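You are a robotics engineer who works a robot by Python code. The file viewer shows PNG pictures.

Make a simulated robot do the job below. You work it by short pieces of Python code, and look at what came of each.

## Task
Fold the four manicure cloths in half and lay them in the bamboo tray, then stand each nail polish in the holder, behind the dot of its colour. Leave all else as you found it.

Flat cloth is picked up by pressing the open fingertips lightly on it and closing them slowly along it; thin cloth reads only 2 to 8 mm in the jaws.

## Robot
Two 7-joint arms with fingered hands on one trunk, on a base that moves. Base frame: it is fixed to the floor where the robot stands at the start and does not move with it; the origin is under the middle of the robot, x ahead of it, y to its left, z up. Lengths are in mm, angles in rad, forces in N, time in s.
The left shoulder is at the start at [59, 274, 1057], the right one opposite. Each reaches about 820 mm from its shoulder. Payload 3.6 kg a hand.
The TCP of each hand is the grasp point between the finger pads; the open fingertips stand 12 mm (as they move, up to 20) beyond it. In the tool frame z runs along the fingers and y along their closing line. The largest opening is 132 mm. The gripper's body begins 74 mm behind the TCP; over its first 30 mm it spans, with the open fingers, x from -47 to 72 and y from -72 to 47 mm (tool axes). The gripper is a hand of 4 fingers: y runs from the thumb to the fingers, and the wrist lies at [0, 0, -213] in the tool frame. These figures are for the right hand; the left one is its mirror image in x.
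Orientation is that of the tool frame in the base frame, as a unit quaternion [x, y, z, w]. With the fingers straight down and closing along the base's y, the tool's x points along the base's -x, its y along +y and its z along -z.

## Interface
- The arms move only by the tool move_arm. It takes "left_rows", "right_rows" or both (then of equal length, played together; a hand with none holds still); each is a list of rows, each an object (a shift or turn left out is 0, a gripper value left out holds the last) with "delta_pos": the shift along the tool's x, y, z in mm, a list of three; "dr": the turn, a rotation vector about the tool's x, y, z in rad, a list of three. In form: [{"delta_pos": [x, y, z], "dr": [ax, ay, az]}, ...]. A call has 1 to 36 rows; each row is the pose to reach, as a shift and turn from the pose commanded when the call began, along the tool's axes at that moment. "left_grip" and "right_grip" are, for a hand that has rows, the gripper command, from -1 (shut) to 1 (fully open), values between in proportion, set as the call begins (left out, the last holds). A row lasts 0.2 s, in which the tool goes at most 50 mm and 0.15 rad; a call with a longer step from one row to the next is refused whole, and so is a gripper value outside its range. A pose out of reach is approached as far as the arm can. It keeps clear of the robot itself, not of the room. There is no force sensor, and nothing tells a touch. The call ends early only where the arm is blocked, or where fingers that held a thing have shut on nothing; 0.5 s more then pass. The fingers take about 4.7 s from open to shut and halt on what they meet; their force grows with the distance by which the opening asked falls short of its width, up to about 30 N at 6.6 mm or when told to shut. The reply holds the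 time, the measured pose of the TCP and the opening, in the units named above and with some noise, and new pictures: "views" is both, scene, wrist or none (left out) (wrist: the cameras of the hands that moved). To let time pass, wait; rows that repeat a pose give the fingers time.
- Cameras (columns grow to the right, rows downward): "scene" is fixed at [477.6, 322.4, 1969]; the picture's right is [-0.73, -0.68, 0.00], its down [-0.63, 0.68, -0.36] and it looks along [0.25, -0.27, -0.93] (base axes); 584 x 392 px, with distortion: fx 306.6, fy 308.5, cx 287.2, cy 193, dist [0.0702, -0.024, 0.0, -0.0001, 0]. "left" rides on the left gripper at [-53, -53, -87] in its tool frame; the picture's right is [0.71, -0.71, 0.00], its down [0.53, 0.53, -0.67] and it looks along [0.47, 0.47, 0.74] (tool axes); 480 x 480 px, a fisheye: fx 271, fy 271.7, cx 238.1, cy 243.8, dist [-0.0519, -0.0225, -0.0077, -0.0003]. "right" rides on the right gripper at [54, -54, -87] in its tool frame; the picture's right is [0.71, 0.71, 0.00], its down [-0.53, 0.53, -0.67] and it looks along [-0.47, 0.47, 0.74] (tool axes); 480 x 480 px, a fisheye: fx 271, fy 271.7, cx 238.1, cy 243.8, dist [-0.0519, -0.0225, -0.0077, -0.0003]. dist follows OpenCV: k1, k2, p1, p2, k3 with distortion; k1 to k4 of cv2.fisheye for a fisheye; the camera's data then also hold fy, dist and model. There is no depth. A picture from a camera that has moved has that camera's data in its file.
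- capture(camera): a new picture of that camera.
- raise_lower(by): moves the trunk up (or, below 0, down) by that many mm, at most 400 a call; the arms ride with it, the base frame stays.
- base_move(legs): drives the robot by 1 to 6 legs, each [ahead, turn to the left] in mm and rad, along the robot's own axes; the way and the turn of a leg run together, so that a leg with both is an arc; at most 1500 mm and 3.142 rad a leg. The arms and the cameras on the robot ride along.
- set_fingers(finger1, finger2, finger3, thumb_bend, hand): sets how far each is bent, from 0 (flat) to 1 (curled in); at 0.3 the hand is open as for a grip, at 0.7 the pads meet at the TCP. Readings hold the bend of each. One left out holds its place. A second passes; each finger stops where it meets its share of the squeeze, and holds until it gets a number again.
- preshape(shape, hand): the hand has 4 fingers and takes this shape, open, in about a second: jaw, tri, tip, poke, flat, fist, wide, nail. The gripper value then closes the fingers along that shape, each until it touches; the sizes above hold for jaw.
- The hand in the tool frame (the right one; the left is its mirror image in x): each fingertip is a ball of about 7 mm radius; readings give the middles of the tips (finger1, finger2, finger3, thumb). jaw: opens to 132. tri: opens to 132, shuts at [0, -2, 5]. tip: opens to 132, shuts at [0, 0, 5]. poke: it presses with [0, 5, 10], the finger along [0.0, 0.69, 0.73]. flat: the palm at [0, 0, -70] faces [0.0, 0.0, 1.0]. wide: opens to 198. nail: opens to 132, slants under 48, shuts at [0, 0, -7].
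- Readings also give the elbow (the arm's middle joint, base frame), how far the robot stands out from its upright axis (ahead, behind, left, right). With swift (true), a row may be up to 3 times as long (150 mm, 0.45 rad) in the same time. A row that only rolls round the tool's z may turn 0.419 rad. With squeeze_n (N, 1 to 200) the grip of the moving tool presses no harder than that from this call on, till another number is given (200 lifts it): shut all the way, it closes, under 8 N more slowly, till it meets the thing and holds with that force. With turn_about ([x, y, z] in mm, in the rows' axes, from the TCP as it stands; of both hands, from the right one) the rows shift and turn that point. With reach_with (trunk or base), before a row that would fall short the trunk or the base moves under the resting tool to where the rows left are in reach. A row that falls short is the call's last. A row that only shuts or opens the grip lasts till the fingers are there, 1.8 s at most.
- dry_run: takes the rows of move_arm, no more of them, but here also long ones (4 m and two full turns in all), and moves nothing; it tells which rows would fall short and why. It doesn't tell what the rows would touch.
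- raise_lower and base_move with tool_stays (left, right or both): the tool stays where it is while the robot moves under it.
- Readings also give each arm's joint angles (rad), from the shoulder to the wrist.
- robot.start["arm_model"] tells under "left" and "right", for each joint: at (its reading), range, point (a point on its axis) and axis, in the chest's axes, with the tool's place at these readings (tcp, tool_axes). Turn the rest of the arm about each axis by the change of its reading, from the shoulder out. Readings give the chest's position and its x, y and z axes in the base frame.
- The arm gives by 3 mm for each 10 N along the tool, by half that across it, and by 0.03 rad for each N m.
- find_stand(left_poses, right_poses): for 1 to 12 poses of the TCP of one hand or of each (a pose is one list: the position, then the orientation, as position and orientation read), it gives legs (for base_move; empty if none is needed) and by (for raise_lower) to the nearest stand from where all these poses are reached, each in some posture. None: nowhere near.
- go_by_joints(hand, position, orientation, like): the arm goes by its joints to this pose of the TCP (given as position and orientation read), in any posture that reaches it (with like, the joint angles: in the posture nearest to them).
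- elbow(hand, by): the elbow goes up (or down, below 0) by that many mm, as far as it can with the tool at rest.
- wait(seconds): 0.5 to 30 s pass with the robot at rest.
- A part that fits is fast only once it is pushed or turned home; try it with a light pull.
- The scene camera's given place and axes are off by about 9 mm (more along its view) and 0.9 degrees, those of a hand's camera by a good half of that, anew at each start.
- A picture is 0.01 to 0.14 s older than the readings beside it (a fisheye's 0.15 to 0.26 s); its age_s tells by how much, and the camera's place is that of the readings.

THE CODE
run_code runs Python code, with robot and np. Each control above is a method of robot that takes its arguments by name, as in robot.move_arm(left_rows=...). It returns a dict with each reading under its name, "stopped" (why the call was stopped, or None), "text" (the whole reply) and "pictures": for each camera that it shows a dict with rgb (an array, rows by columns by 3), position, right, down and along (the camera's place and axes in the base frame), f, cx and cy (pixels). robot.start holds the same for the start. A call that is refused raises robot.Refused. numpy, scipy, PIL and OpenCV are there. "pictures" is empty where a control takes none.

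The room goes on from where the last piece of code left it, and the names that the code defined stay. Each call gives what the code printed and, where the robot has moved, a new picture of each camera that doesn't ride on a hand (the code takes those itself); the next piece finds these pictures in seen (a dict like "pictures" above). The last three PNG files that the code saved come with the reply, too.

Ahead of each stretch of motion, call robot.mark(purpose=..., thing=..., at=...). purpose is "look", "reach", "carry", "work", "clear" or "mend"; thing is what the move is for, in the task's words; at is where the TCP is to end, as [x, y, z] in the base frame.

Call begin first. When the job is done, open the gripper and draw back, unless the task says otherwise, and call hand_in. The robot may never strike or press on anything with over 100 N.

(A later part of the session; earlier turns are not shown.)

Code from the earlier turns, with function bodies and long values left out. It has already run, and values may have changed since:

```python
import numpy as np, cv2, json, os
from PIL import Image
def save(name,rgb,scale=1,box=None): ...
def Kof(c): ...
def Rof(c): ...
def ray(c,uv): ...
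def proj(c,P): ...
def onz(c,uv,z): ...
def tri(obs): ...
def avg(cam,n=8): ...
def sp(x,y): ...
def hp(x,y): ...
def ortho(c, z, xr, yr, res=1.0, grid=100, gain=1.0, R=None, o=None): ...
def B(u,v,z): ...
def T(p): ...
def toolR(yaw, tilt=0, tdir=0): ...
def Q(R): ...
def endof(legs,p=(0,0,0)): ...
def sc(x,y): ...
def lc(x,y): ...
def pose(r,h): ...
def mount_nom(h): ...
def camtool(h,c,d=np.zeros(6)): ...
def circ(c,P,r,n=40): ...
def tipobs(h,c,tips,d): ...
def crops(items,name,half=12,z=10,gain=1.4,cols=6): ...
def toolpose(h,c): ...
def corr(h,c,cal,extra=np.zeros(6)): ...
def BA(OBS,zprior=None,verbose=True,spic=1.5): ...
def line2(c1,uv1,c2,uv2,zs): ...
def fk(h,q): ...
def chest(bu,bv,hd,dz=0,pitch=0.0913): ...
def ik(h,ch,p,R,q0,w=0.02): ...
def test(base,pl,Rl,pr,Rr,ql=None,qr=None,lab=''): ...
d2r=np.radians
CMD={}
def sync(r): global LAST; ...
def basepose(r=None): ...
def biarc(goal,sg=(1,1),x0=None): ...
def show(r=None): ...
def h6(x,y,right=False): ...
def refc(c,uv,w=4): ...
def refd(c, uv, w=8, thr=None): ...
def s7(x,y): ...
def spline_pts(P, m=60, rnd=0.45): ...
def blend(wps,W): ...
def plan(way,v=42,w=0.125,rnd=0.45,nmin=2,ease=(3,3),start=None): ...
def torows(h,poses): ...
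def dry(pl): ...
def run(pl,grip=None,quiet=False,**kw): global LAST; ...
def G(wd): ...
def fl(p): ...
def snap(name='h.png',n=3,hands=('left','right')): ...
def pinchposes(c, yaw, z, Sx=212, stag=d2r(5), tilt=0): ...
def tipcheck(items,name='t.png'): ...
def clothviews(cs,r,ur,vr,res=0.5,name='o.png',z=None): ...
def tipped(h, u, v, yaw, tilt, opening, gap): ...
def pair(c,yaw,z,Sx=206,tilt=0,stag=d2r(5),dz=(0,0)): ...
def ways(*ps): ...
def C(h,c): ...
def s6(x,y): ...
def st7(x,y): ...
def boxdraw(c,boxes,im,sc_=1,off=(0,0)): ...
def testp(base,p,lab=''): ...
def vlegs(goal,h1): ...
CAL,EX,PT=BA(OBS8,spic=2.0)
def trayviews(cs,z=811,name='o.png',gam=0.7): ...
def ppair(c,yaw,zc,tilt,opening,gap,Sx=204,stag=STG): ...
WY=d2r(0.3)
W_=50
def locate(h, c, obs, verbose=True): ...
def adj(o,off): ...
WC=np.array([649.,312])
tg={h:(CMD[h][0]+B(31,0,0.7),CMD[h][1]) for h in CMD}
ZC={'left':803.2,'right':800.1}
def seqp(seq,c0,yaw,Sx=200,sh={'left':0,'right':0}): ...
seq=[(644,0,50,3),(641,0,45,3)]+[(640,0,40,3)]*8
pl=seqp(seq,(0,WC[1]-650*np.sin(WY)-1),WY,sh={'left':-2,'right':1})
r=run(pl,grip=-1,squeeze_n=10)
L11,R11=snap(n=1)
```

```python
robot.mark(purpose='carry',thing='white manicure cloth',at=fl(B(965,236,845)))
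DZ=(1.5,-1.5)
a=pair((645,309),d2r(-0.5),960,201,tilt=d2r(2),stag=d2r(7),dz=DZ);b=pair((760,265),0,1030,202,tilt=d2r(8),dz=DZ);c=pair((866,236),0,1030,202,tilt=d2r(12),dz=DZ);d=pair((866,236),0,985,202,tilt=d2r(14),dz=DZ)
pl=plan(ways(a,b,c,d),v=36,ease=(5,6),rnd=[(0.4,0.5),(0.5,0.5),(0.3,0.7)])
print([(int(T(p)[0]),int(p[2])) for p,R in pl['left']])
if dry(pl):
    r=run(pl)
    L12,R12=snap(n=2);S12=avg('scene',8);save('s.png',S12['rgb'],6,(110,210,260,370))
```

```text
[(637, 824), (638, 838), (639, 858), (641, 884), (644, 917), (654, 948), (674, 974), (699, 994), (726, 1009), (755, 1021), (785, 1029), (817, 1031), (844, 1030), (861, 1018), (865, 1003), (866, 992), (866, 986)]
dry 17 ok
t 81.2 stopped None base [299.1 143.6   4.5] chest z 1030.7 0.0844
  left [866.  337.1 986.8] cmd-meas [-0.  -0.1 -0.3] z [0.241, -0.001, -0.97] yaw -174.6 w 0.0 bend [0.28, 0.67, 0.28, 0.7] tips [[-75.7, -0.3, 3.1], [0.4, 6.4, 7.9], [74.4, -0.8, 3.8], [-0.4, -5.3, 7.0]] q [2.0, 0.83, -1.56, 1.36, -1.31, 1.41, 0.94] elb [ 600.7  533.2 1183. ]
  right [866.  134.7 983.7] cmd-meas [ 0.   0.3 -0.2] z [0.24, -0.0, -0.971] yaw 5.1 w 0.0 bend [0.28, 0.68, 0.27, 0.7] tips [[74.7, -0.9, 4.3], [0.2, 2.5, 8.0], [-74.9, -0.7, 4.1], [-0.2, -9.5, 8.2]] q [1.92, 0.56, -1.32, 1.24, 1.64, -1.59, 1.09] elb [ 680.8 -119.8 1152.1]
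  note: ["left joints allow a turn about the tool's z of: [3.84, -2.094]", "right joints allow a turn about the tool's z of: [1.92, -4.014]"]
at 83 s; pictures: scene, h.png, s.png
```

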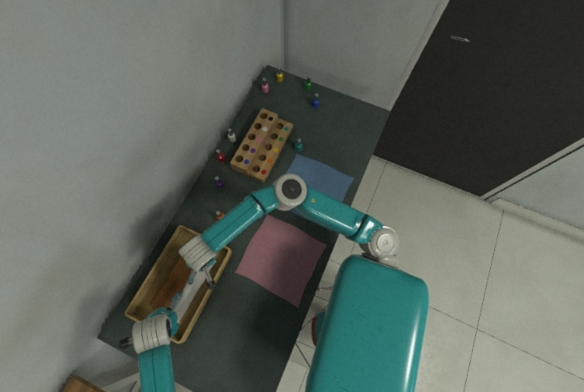

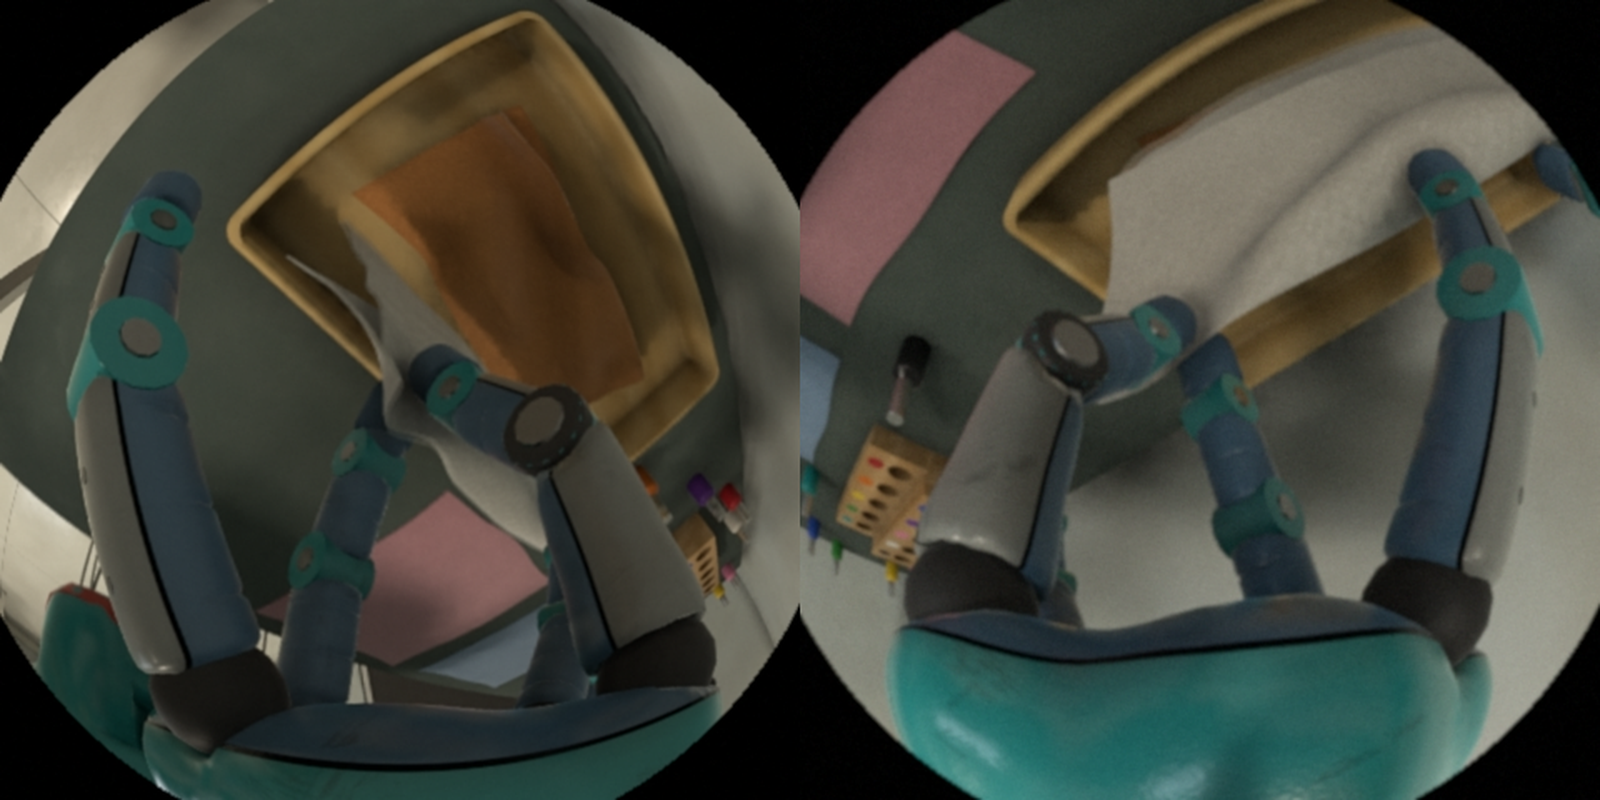

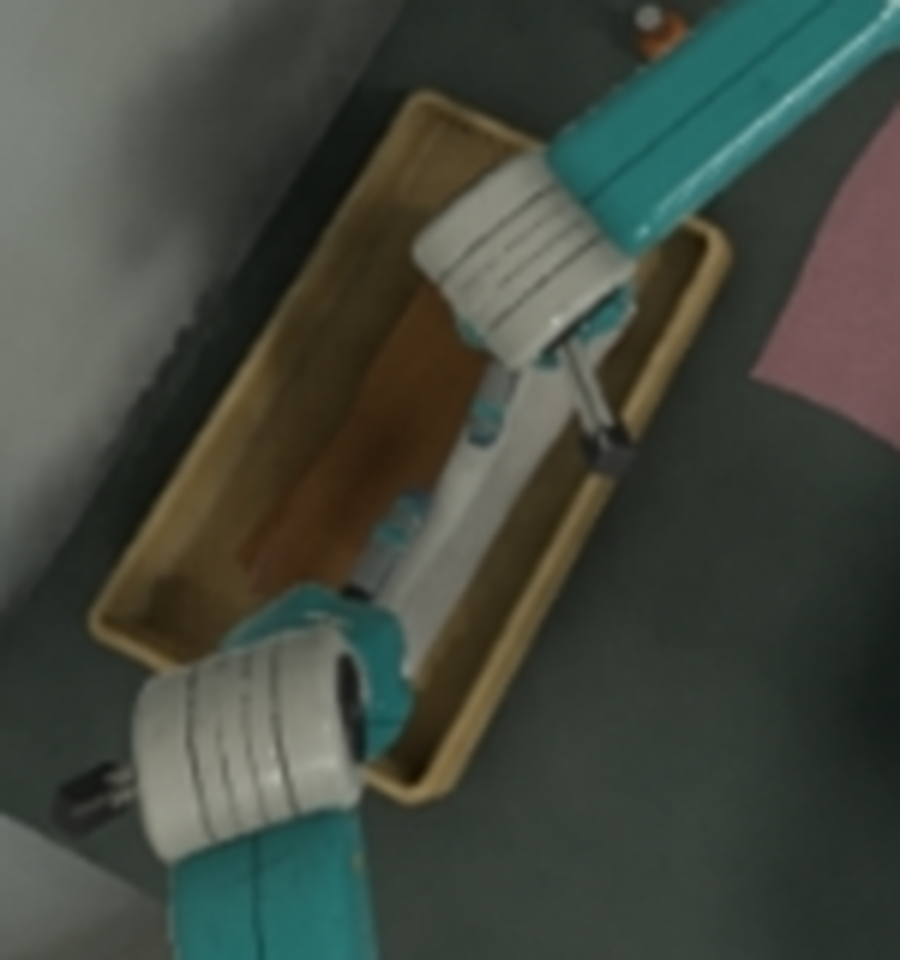

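```python
def hang(h,c,r,pts):
    p,R=pose(r,h);q=T(p+R@[0,0,8])
    return [np.round(T(x)[:2]-q[:2]).tolist() for x in onz(C(h,c),pts,803)]
print('left',[T(x) for x in onz(C('left',L11),[h6(157,403),h6(748,128)],803)],'right',[T(x) for x in onz(C('right',R11),[h6(926,103,1),h6(1330,545,1)],801)])
a=pair((860,236),0,952,202,tilt=d2r(14),dz=DZ);b=pair((877,236),0,941,202,tilt=d2r(15),dz=DZ);c=pair((867,236),0,925,202,tilt=d2r(15),dz=DZ)
pl=plan(ways(a,b,c),v=12,ease=(2,3),rnd=[(0.2,0.3),(0.3,0.3)])
r=run(pl)
L12,R12=snap(n=2)
```

```text
left [array([560.1, 445. , 803. ]), array([764.8, 439.1, 803. ])] right [array([540.3, 194.1, 801. ]), array([774. , 205.4, 801. ])]
t 85.1 stopped None base [299.1 143.6   4.5] chest z 1030.7 0.0842
  left [866.4 337.4 926.3] cmd-meas [ 0.6 -0.4  0.2] z [0.259, -0.001, -0.966] yaw -174.6 w 0.0 bend [0.28, 0.67, 0.28, 0.7] tips [[-75.7, -0.3, 3.1], [0.4, 6.4, 7.9], [74.4, -0.8, 3.8], [-0.4, -5.3, 7.0]] q [1.91, 0.83, -1.6, 1.46, -1.4, 1.29, 1.02] elb [ 607.5  541.6 1158. ]
  right [867.2 134.7 923.9] cmd-meas [-0.2  0.3 -0.4] z [0.261, -0.001, -0.965] yaw 5.2 w 0.0 bend [0.28, 0.68, 0.27, 0.7] tips [[74.7, -0.9, 4.3], [0.2, 2.5, 8.0], [-74.9, -0.7, 4.1], [-0.2, -9.5, 8.2]] q [1.84, 0.56, -1.38, 1.34, 1.57, -1.48, 1.16] elb [ 688.8 -127.6 1125.9]
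  note: ["left joints allow a turn about the tool's z of: [4.014, -2.443]", "right joints allow a turn about the tool's z of: [1.745, -4.014]"]
at 86 s; pictures: scene, h.png
```

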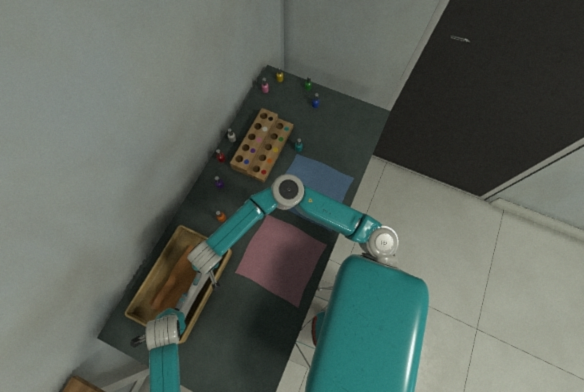

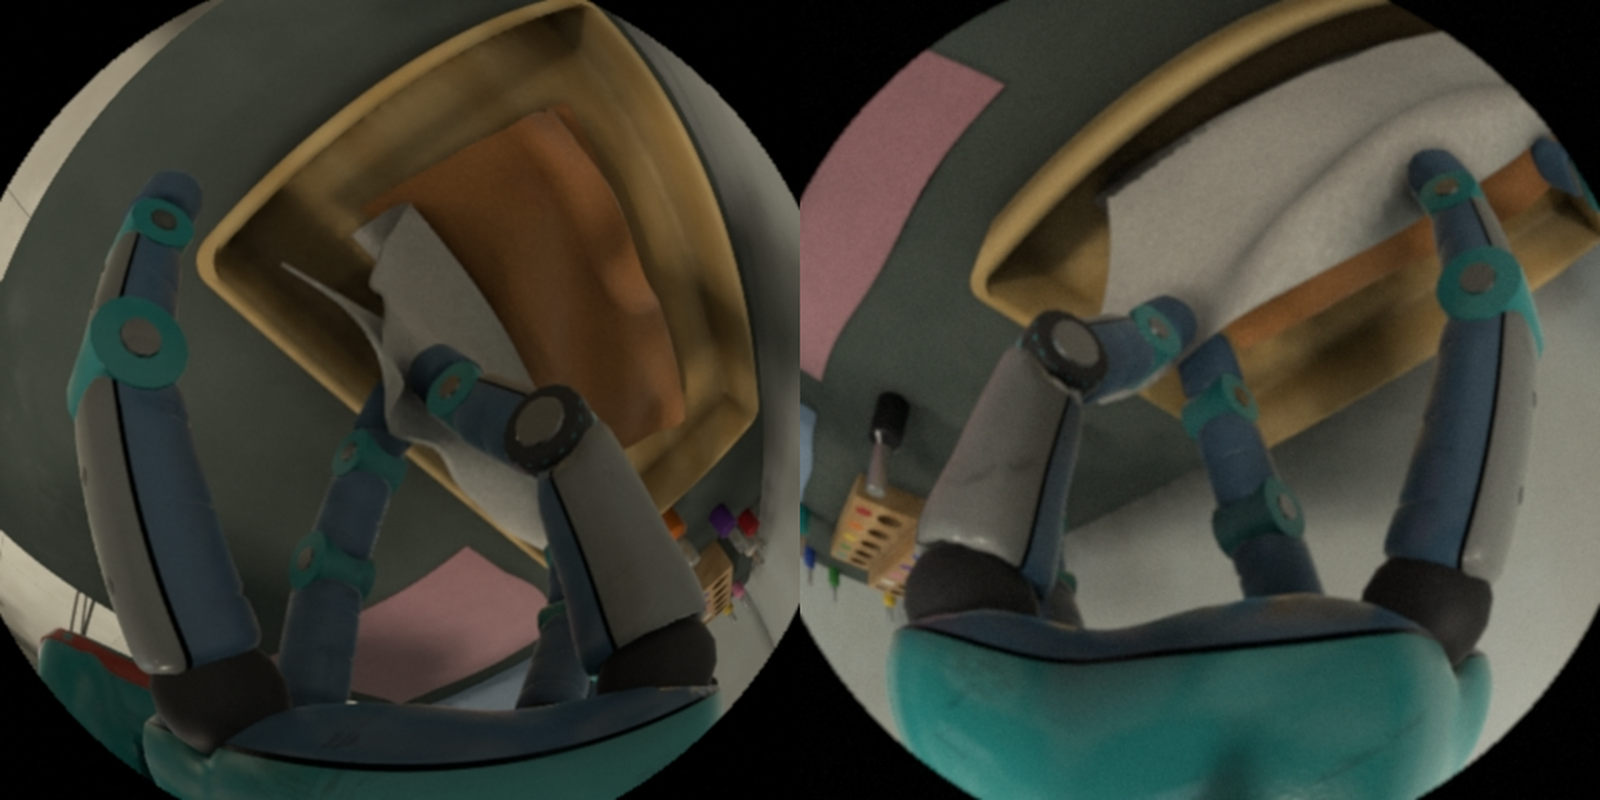

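```python
cl,cr=C('left',L12),C('right',R12)
print('L far',T(onz(cl,[h6(355,236)],811)[0]),'bulge',T(onz(cl,[h6(411,204)],818)[0]),'L near',T(onz(cl,[h6(281,263)],836)[0]))
print('R far',T(onz(cr,[h6(1101,193,1)],809)[0]),'R near',T(onz(cr,[h6(1107,197,1)],812)[0]),T(onz(cr,[h6(1440,32,1)],825)[0]))
a=Image.fromarray(np.clip((L12['rgb']/255.)**0.6*255,0,255).astype(np.uint8)).crop((150,100,340,310)).resize((855,945),Image.LANCZOS)
b=Image.fromarray(np.clip((R12['rgb']/255.)**0.6*255,0,255).astype(np.uint8)).crop((150,0,430,240)).resize((980,840),Image.LANCZOS)
o=Image.new('RGB',(1835,945));o.paste(a,(0,0));o.paste(b,(855,0));o.save('t.png')
```

```text
L far [878.5 355.8 811. ] bulge [906.9 351.4 818. ] L near [850.9 374.  836. ]
R far [856.7 114.3 809. ] R near [859.2 115.6 812. ] [865.8 299.1 825. ]
at 86 s; pictures: t.png
```

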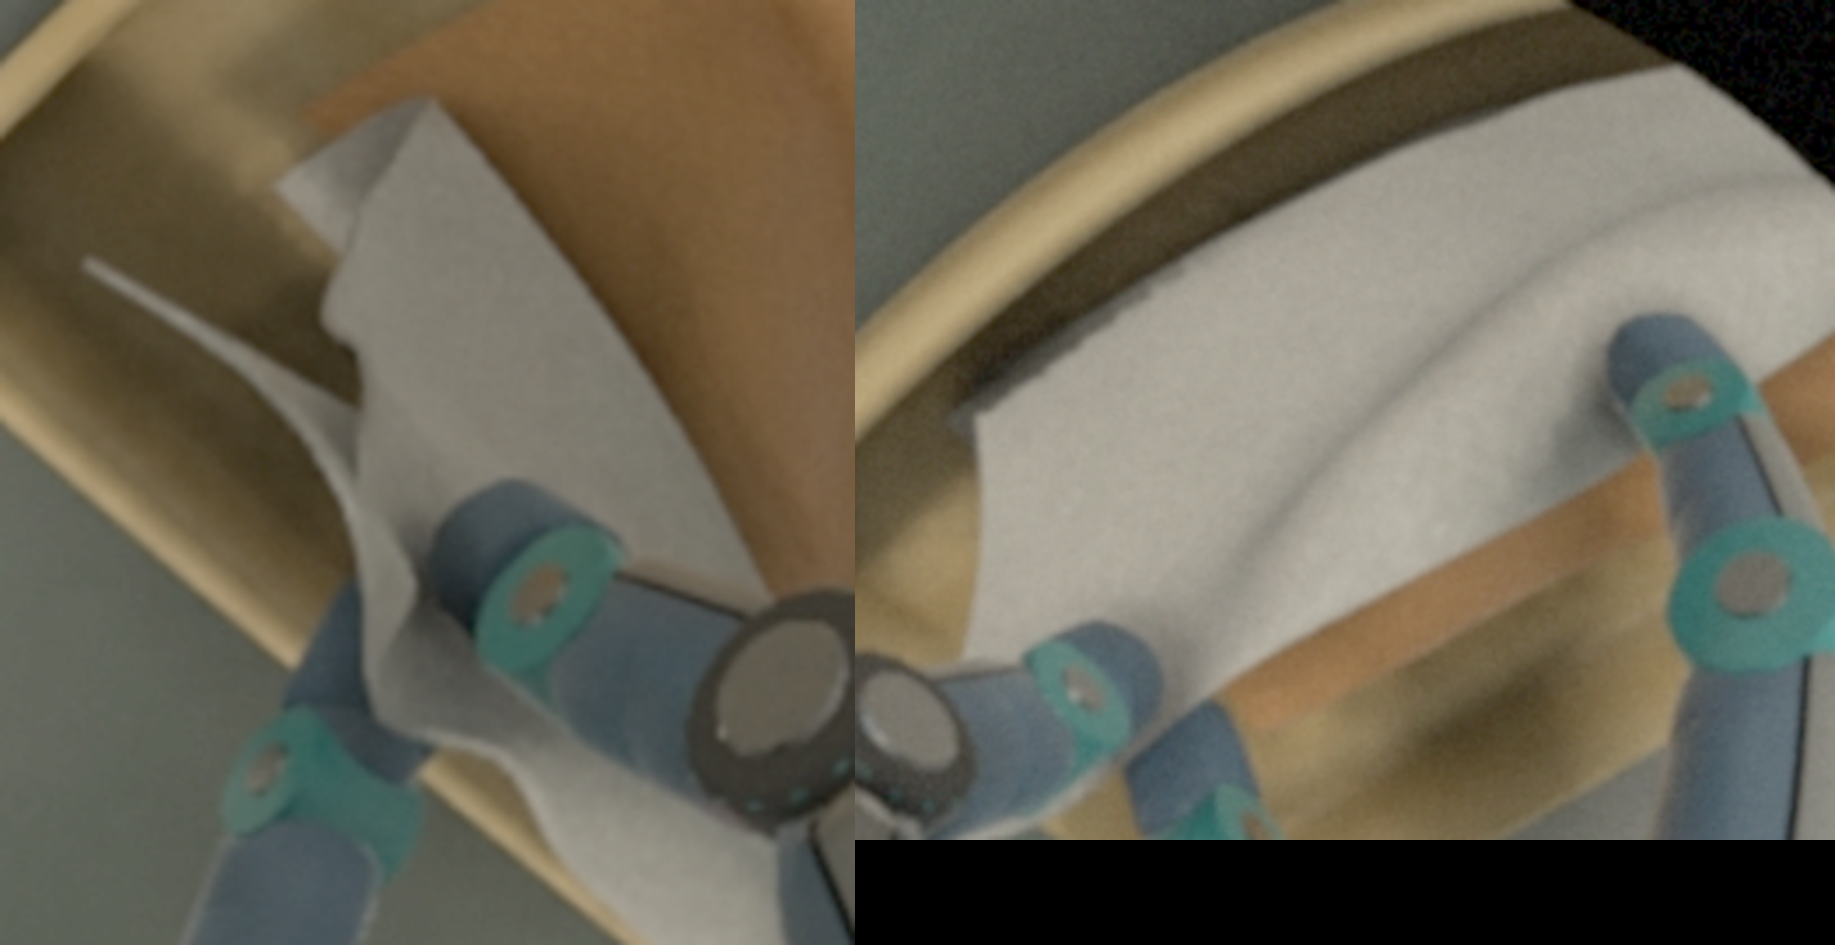

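```python
r=robot.set_fingers(finger1=0.0,hand='left')
r=robot.set_fingers(finger3=0.0,hand='right');LAST=r
def lp(ul,zl,ur,zr,t,vc=236,Sx=202):
    a=pair((ul,vc),0,zl,Sx,tilt=d2r(t));b=pair((ur,vc),0,zr,Sx,tilt=d2r(t));return {'left':a['left'],'right':b['right']}
pl=plan(ways(lp(893,903,893,901,17),lp(933,871,935,869,20),lp(954,845,959,842,21)),v=14,ease=(2,3),rnd=0.4)
if dry(pl):
    r=run(pl)
    L12,R12=snap(n=2)
```

```text
dry 11 ok
t 90.8 stopped None base [299.1 143.6   4.5] chest z 1030.7 0.0845
  left [954.  337.2 844.9] cmd-meas [ 0.  -0.2  0.1] z [0.355, 0.002, -0.935] yaw -174.6 w 85.4 bend [0.0, 0.67, 0.28, 0.7] tips [[-97.9, -0.1, -12.3], [0.4, 6.4, 7.9], [74.4, -0.8, 3.8], [-0.4, -5.3, 7.0]] q [1.75, 0.61, -1.63, 1.08, -1.53, 1.1, 0.86] elb [ 639.5  495.2 1094.1]
  right [959.2 134.8 842.5] cmd-meas [-0.2  0.2 -0.5] z [0.358, -0.002, -0.934] yaw 5.3 w 61.1 bend [0.28, 0.68, 0.0, 0.7] tips [[74.7, -0.9, 4.3], [0.2, 2.5, 8.0], [-102.1, 1.0, -14.7], [-0.2, -9.5, 8.2]] q [1.71, 0.38, -1.44, 0.93, 1.41, -1.28, 0.94] elb [ 694.5  -85.5 1065.1]
  note: ["left joints allow a turn about the tool's z of: [3.84, -2.094]", "right joints allow a turn about the tool's z of: [2.094, -3.84]"]
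at 91 s; pictures: scene, h.png
```

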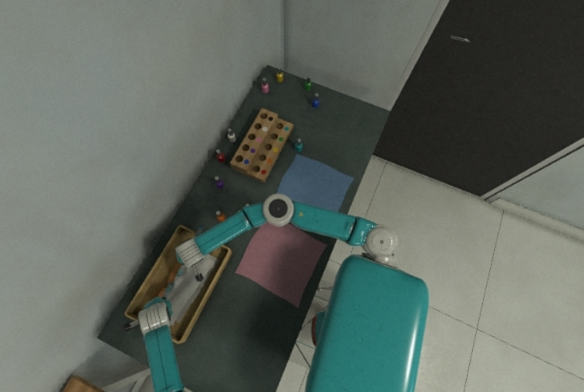

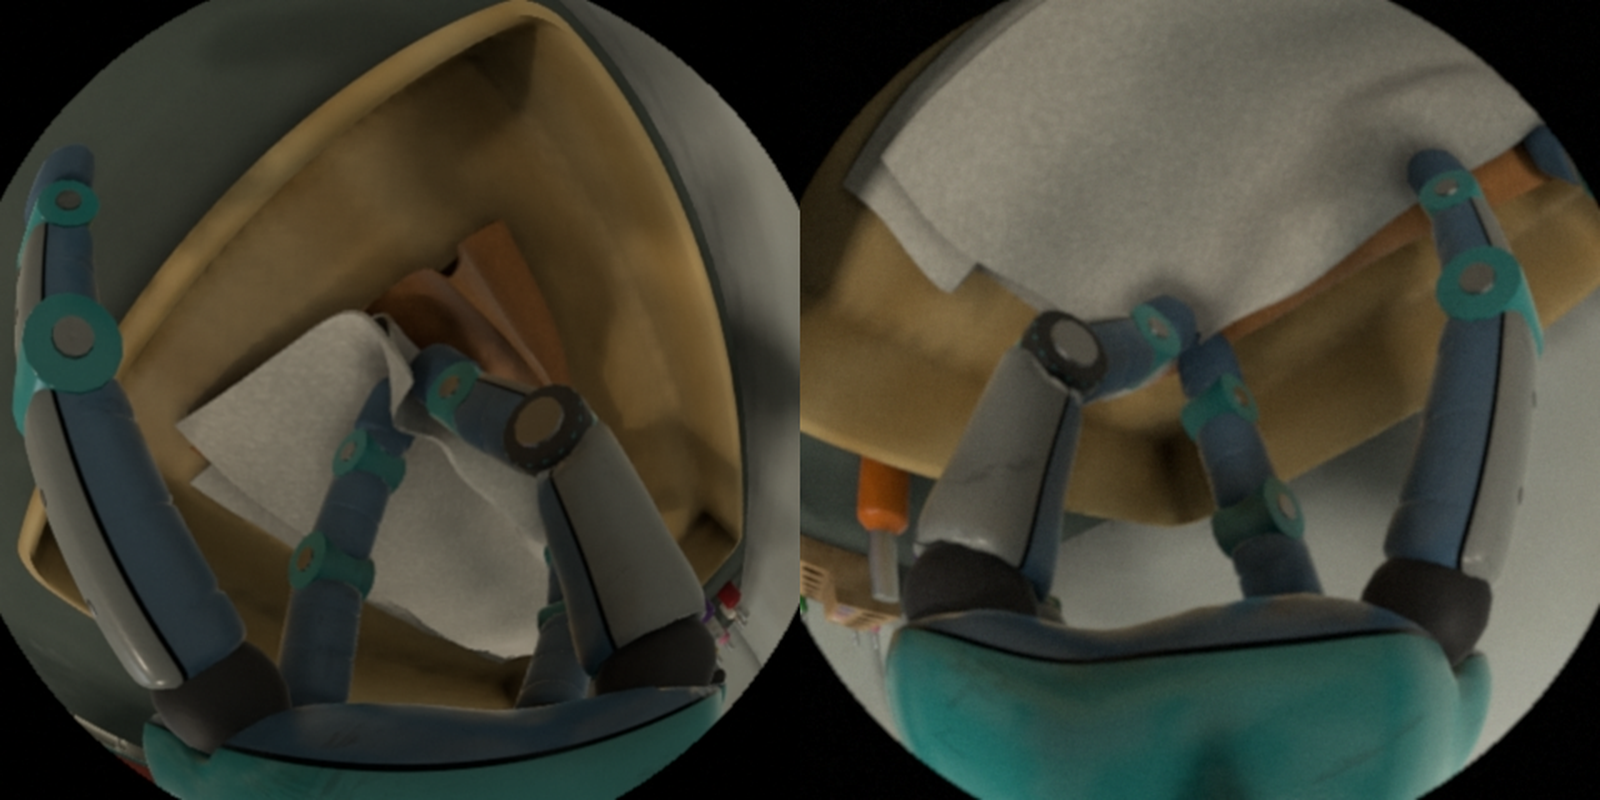

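```python
robot.mark(purpose='clear',thing='white manicure cloth',at=fl(B(880,220,960)))
seq=[(957,843,21),(957,843,21),(958,844,21),(961,846,22),(968,848,23),(977,850,25),(987,854,27),(996,862,29),(1001,880,30),(993,905,30),(972,930,27),(944,948,22),(917,957,17),(902,960,14)]
pl=ways(*[pair((u,236),0,z,202+min(2*i,8),tilt=d2r(t),dz=DZ) for i,(u,z,t) in enumerate(seq)])
if dry(pl):
    r=run(pl,grip=G(26))
    L13,R13=snap(n=4)
    trayviews([('left',L13),('right',R13)],z=815)
```

```text
dry 14 ok
t 94.0 stopped None base [299.1 143.6   4.5] chest z 1030.9 0.0842
  left [901.9 341.7 961.9] cmd-meas [ 0.1 -0.7 -0.4] z [0.243, -0.0, -0.97] yaw -174.9 w 26.6 bend [0.05, 0.62, 0.06, 0.62] tips [[-96.2, 0.3, -9.8], [0.3, 20.2, 5.4], [96.5, -0.8, -9.6], [-0.3, -19.9, 4.8]] q [1.92, 0.74, -1.54, 1.19, -1.36, 1.39, 0.84] elb [ 617.2  515.7 1158.9]
  right [902.  130.9 959.4] cmd-meas [-0.   0.1 -0.9] z [0.244, -0.002, -0.97] yaw 5.1 w 28.2 bend [0.08, 0.62, 0.05, 0.61] tips [[92.4, 0.0, -6.0], [0.1, 20.4, 5.4], [-96.4, -0.4, -9.3], [-0.1, -20.1, 4.4]] q [1.87, 0.5, -1.33, 1.08, 1.59, -1.55, 0.97] elb [ 686.3 -105.7 1131.9]
  note: ["left joints allow a turn about the tool's z of: [3.84, -2.269]", "right joints allow a turn about the tool's z of: [1.92, -3.84]"]
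at 94 s; pictures: scene, h.png, o.png
```

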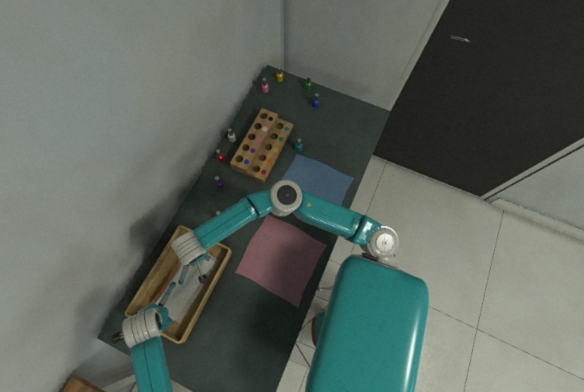

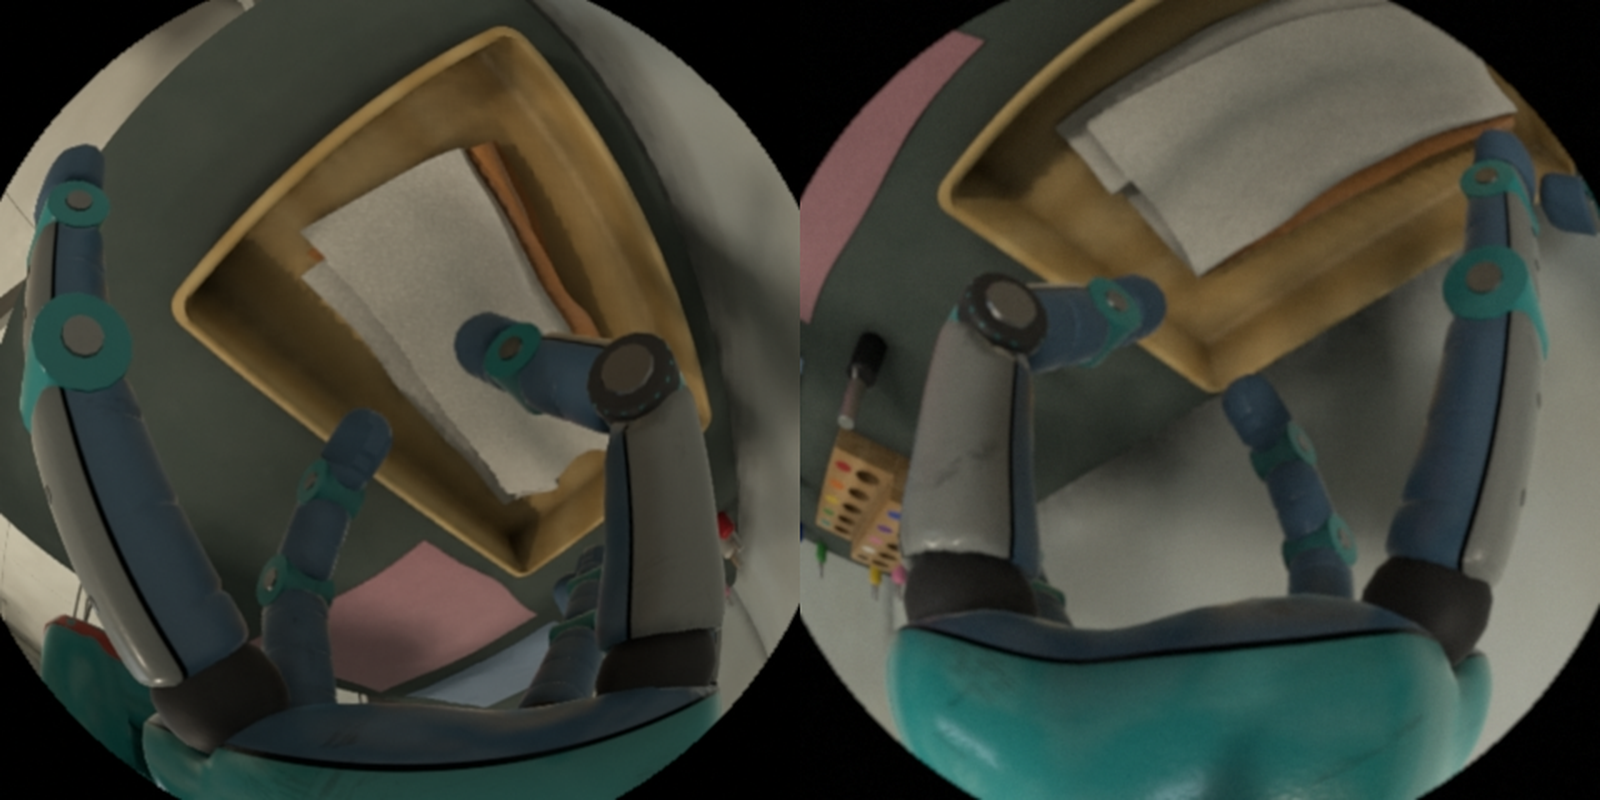

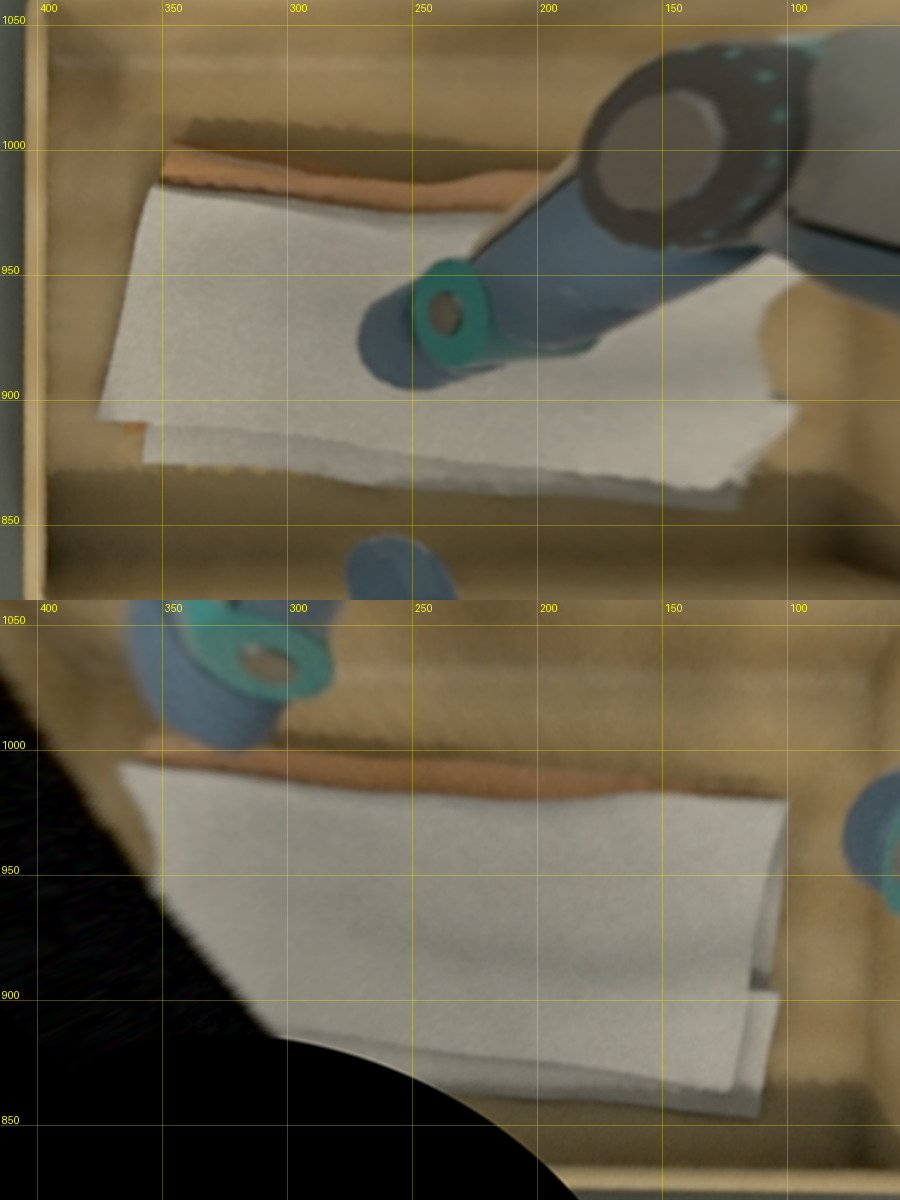

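```python
print([T(PT[k]) for k in('pFL','pFR','pNL','pNR')])
PC=np.mean([T(PT[k])[:2] for k in('pFL','pFR','pNL','pNR')],0)+[0,-2];PY=d2r(-2.6);dP=np.array([np.cos(PY),np.sin(PY)])
ZC={'left':804.0,'right':800.3}
a=pair(PC+[50,45],PY,930,206,tilt=d2r(6),stag=d2r(11));b=ppair(PC+dP*10,PY,ZC,d2r(3),W_,35,Sx=200);c=ppair(PC+dP*10,PY,ZC,d2r(3),W_,-1.5,Sx=200)
pl=plan(ways(a,b,c),rnd=[(0.6,0.5),(0.5,0.6)],ease=(3,7))
print([(int(T(p)[0]),int(T(p)[1]),int(p[2])) for p,R in pl['right']])
if dry(pl):
    robot.mark(purpose='reach',thing='pink manicure cloth',at=fl(B(*(PC+dP*10),815)))
    r=run(pl,grip=G(W_),squeeze_n=10)
    L14,R14=snap(n=1)
    clothviews([('scene',avg('scene',6)),('left',L14),('right',R14)],r,(490,810),(-150,170),0.6)
```

```text
[array([784.7, 129. , 802.2]), array([ 773.7, -122.5,  802.2]), array([521.1, 141.9, 802.3]), array([ 509.9, -109.6,  802.2])]
[(891, 122, 957), (871, 104, 954), (841, 78, 950), (810, 52, 946), (780, 25, 941), (750, 0, 934), (721, -26, 925), (693, -51, 911), (673, -70, 891), (662, -82, 867), (655, -89, 846), (652, -92, 829), (652, -92, 818), (652, -92, 812)]
dry 14 ok
t 97.3 stopped None base [299.1 143.6   4.5] chest z 1030.4 0.0836
  left [661.3 106.2 817.8] cmd-meas [ 0.6  0.9 -1.7] z [0.053, -0.006, -0.999] yaw -169.7 w 51.2 bend [0.05, 0.55, 0.06, 0.55] tips [[-96.2, 0.3, -9.8], [0.0, 30.3, 4.8], [96.5, -0.8, -9.6], [0.3, -32.8, 5.2]] q [1.98, 0.29, -1.63, 1.69, -1.36, 1.17, 1.83] elb [ 637.8  377.7 1136. ]
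  right [652.2 -93.2 813.6] cmd-meas [ 0.6  0.6 -1.2] z [0.054, -0.003, -0.999] yaw 10.4 w 51.8 bend [0.09, 0.55, 0.05, 0.54] tips [[92.0, -0.1, -6.2], [-0.4, 32.7, 4.7], [-96.4, -0.4, -9.3], [0.1, -32.1, 4.6]] q [1.46, 1.38, -1.4, 2.45, 1.5, -1.34, 1.3] elb [ 581.5 -368.5 1093. ]
  note: ["left joints allow a turn about the tool's z of: [4.712, -1.222]", "right joints allow a turn about the tool's z of: [1.571, -4.189]"]
at 97 s; pictures: scene, h.png, o.png
```

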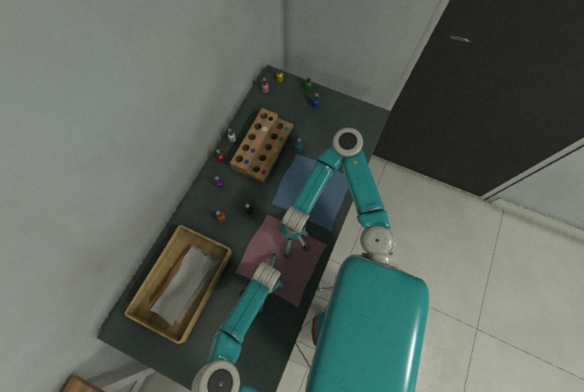

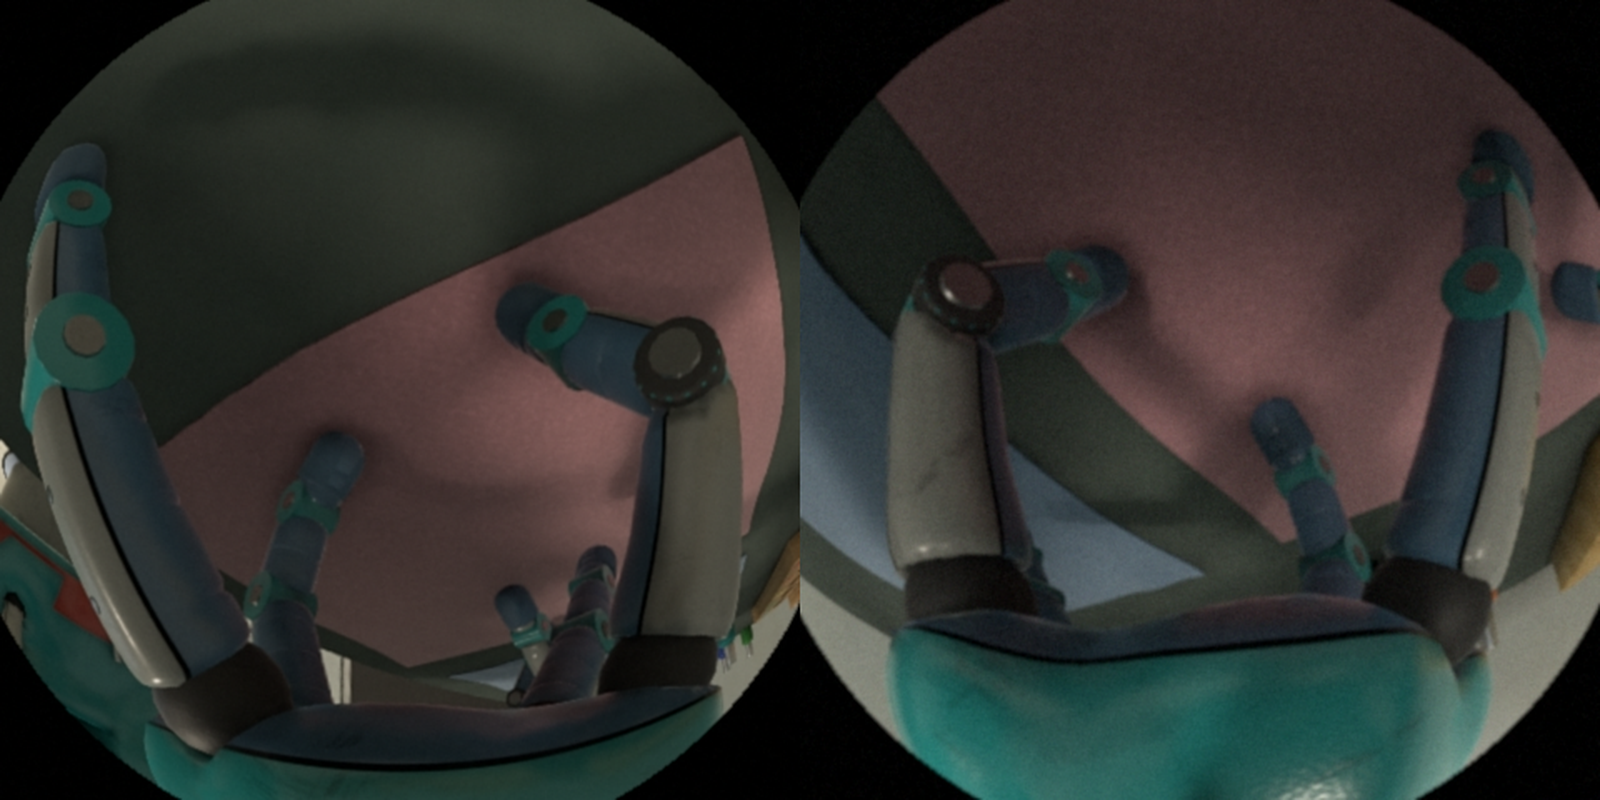

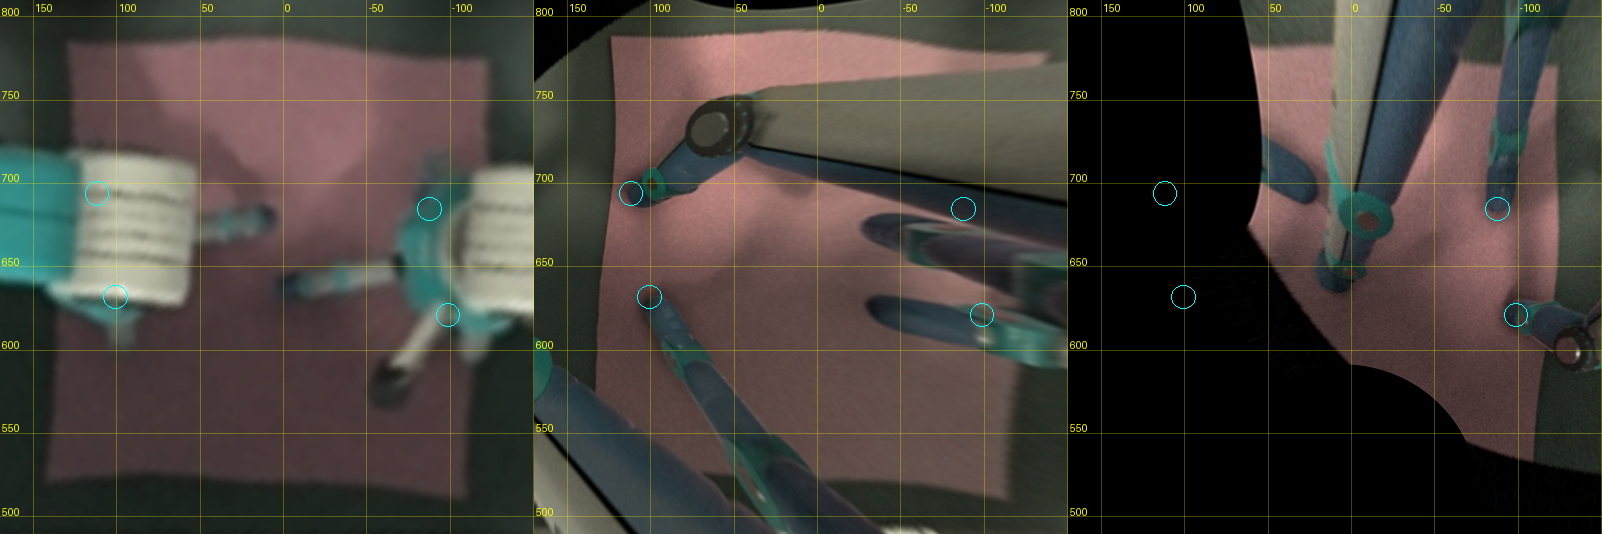

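```python
robot.mark(purpose='work',thing='pink manicure cloth',at=fl(B(*(PC+dP*40),815)))
tg={h:(CMD[h][0]+B(*(dP*30),-0.3 if h=='right' else 0),CMD[h][1]) for h in CMD}
r=run(plan(ways(tg),v=7,ease=(2,3)))
L14,R14=snap(n=1)
clothviews([('scene',avg('scene',6)),('left',L14),('right',R14)],r,(490,810),(-150,170),0.6)
```

```text
t 99.0 stopped None base [299.1 143.6   4.5] chest z 1030.2 0.0839
  left [690.  105.2 817.2] cmd-meas [ 1.9  0.5 -1.1] z [0.045, -0.006, -0.999] yaw -169.9 w 48.3 bend [0.05, 0.57, 0.06, 0.55] tips [[-96.2, 0.3, -9.8], [-0.7, 27.9, 5.1], [96.5, -0.8, -9.6], [0.3, -32.8, 5.2]] q [1.95, 0.28, -1.63, 1.58, -1.34, 1.2, 1.72] elb [ 639.7  377.1 1127. ]
  right [682.6 -94.5 812.8] cmd-meas [ 0.2  0.5 -0.7] z [0.054, -0.003, -0.999] yaw 10.4 w 49.0 bend [0.09, 0.55, 0.05, 0.56] tips [[92.0, -0.1, -6.2], [-0.4, 32.7, 4.7], [-96.4, -0.4, -9.3], [0.1, -26.9, 4.5]] q [1.45, 1.35, -1.4, 2.34, 1.52, -1.34, 1.21] elb [ 587.1 -364.3 1090. ]
  note: ["left joints allow a turn about the tool's z of: [4.712, -1.222]", "right joints allow a turn about the tool's z of: [1.745, -4.189]"]
at 99 s; pictures: scene, h.png, o.png
```

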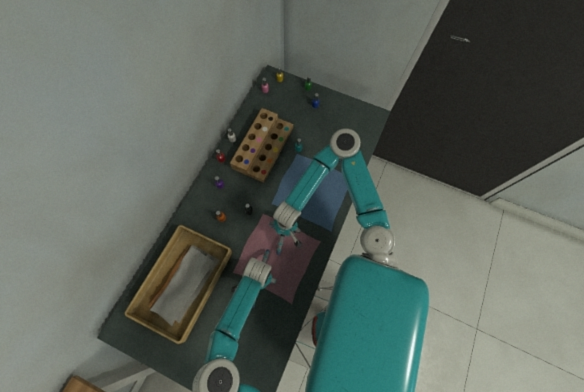

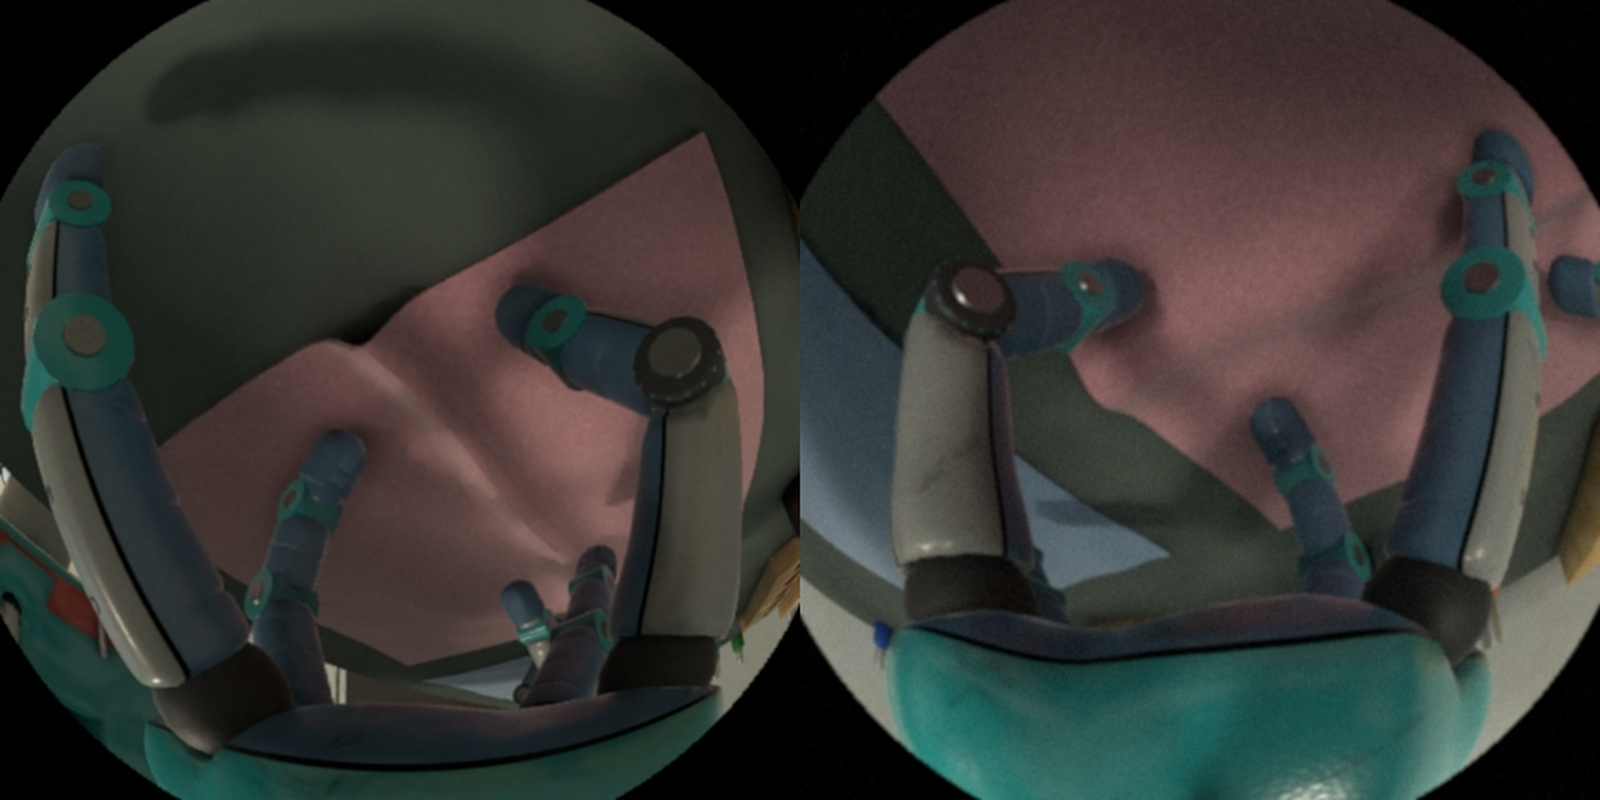

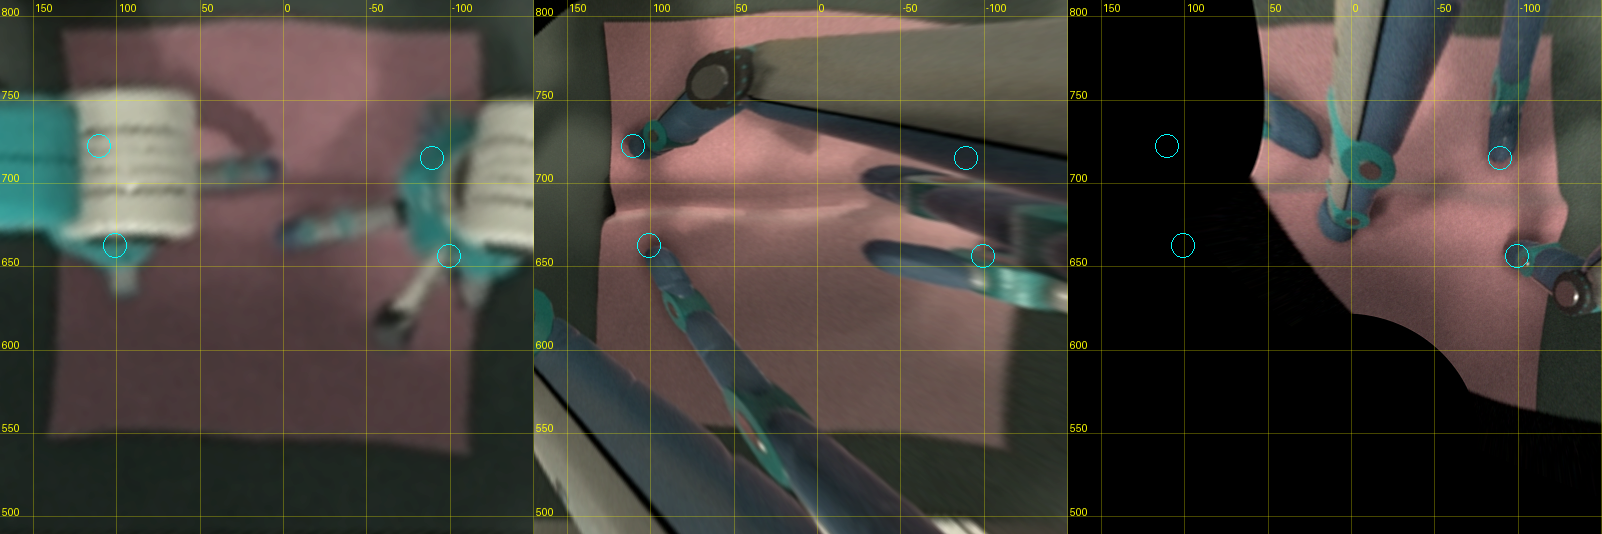

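```python
ZC={'left':804.0,'right':800.2}
# du measured from PC along the cloth's depth axis
seq=[(37,1.5,50,2.5),(29,-1,50,4),(20,-3,50,3),(18,-3,50,-1.3),(14,-3,50,-1.3),(9,-3,50,-1.3),(4,-3,50,-1.3),(2,-3,50,-1.3)]
pl=seqp(seq,PC,PY,sh={'left':-3,'right':3})
r=run(pl)
L14,R14=snap(n=1)
clothviews([('scene',avg('scene',6)),('left',L14),('right',R14)],r,(490,810),(-150,170),0.6)
```

```text
t 101.2 stopped None base [299.1 143.6   4.5] chest z 1030.2 0.0842
  left [652.4 107.8 818.5] cmd-meas [-1.5 -0.1 -2.2] z [-0.041, 0.001, -0.999] yaw -169.7 w 49.3 bend [0.05, 0.55, 0.06, 0.55] tips [[-96.2, 0.3, -9.8], [-0.4, 32.4, 5.6], [96.5, -0.8, -9.6], [-0.5, -31.0, 5.2]] q [1.94, 0.29, -1.6, 1.65, -1.28, 1.22, 1.76] elb [ 639.8  381.  1126. ]
  right [648.3 -92.3 814.1] cmd-meas [-0.5 -0.2 -1.6] z [-0.048, -0.0, -0.999] yaw 10.4 w 47.7 bend [0.09, 0.56, 0.05, 0.55] tips [[92.0, -0.1, -6.2], [0.2, 30.1, 4.7], [-96.4, -0.4, -9.3], [0.2, -31.6, 5.0]] q [1.45, 1.36, -1.38, 2.39, 1.62, -1.36, 1.22] elb [ 585.5 -365.7 1090. ]
  note: ["left joints allow a turn about the tool's z of: [4.712, -1.396]", "right joints allow a turn about the tool's z of: [1.745, -4.189]"]
at 101 s; pictures: scene, h.png, o.png
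```

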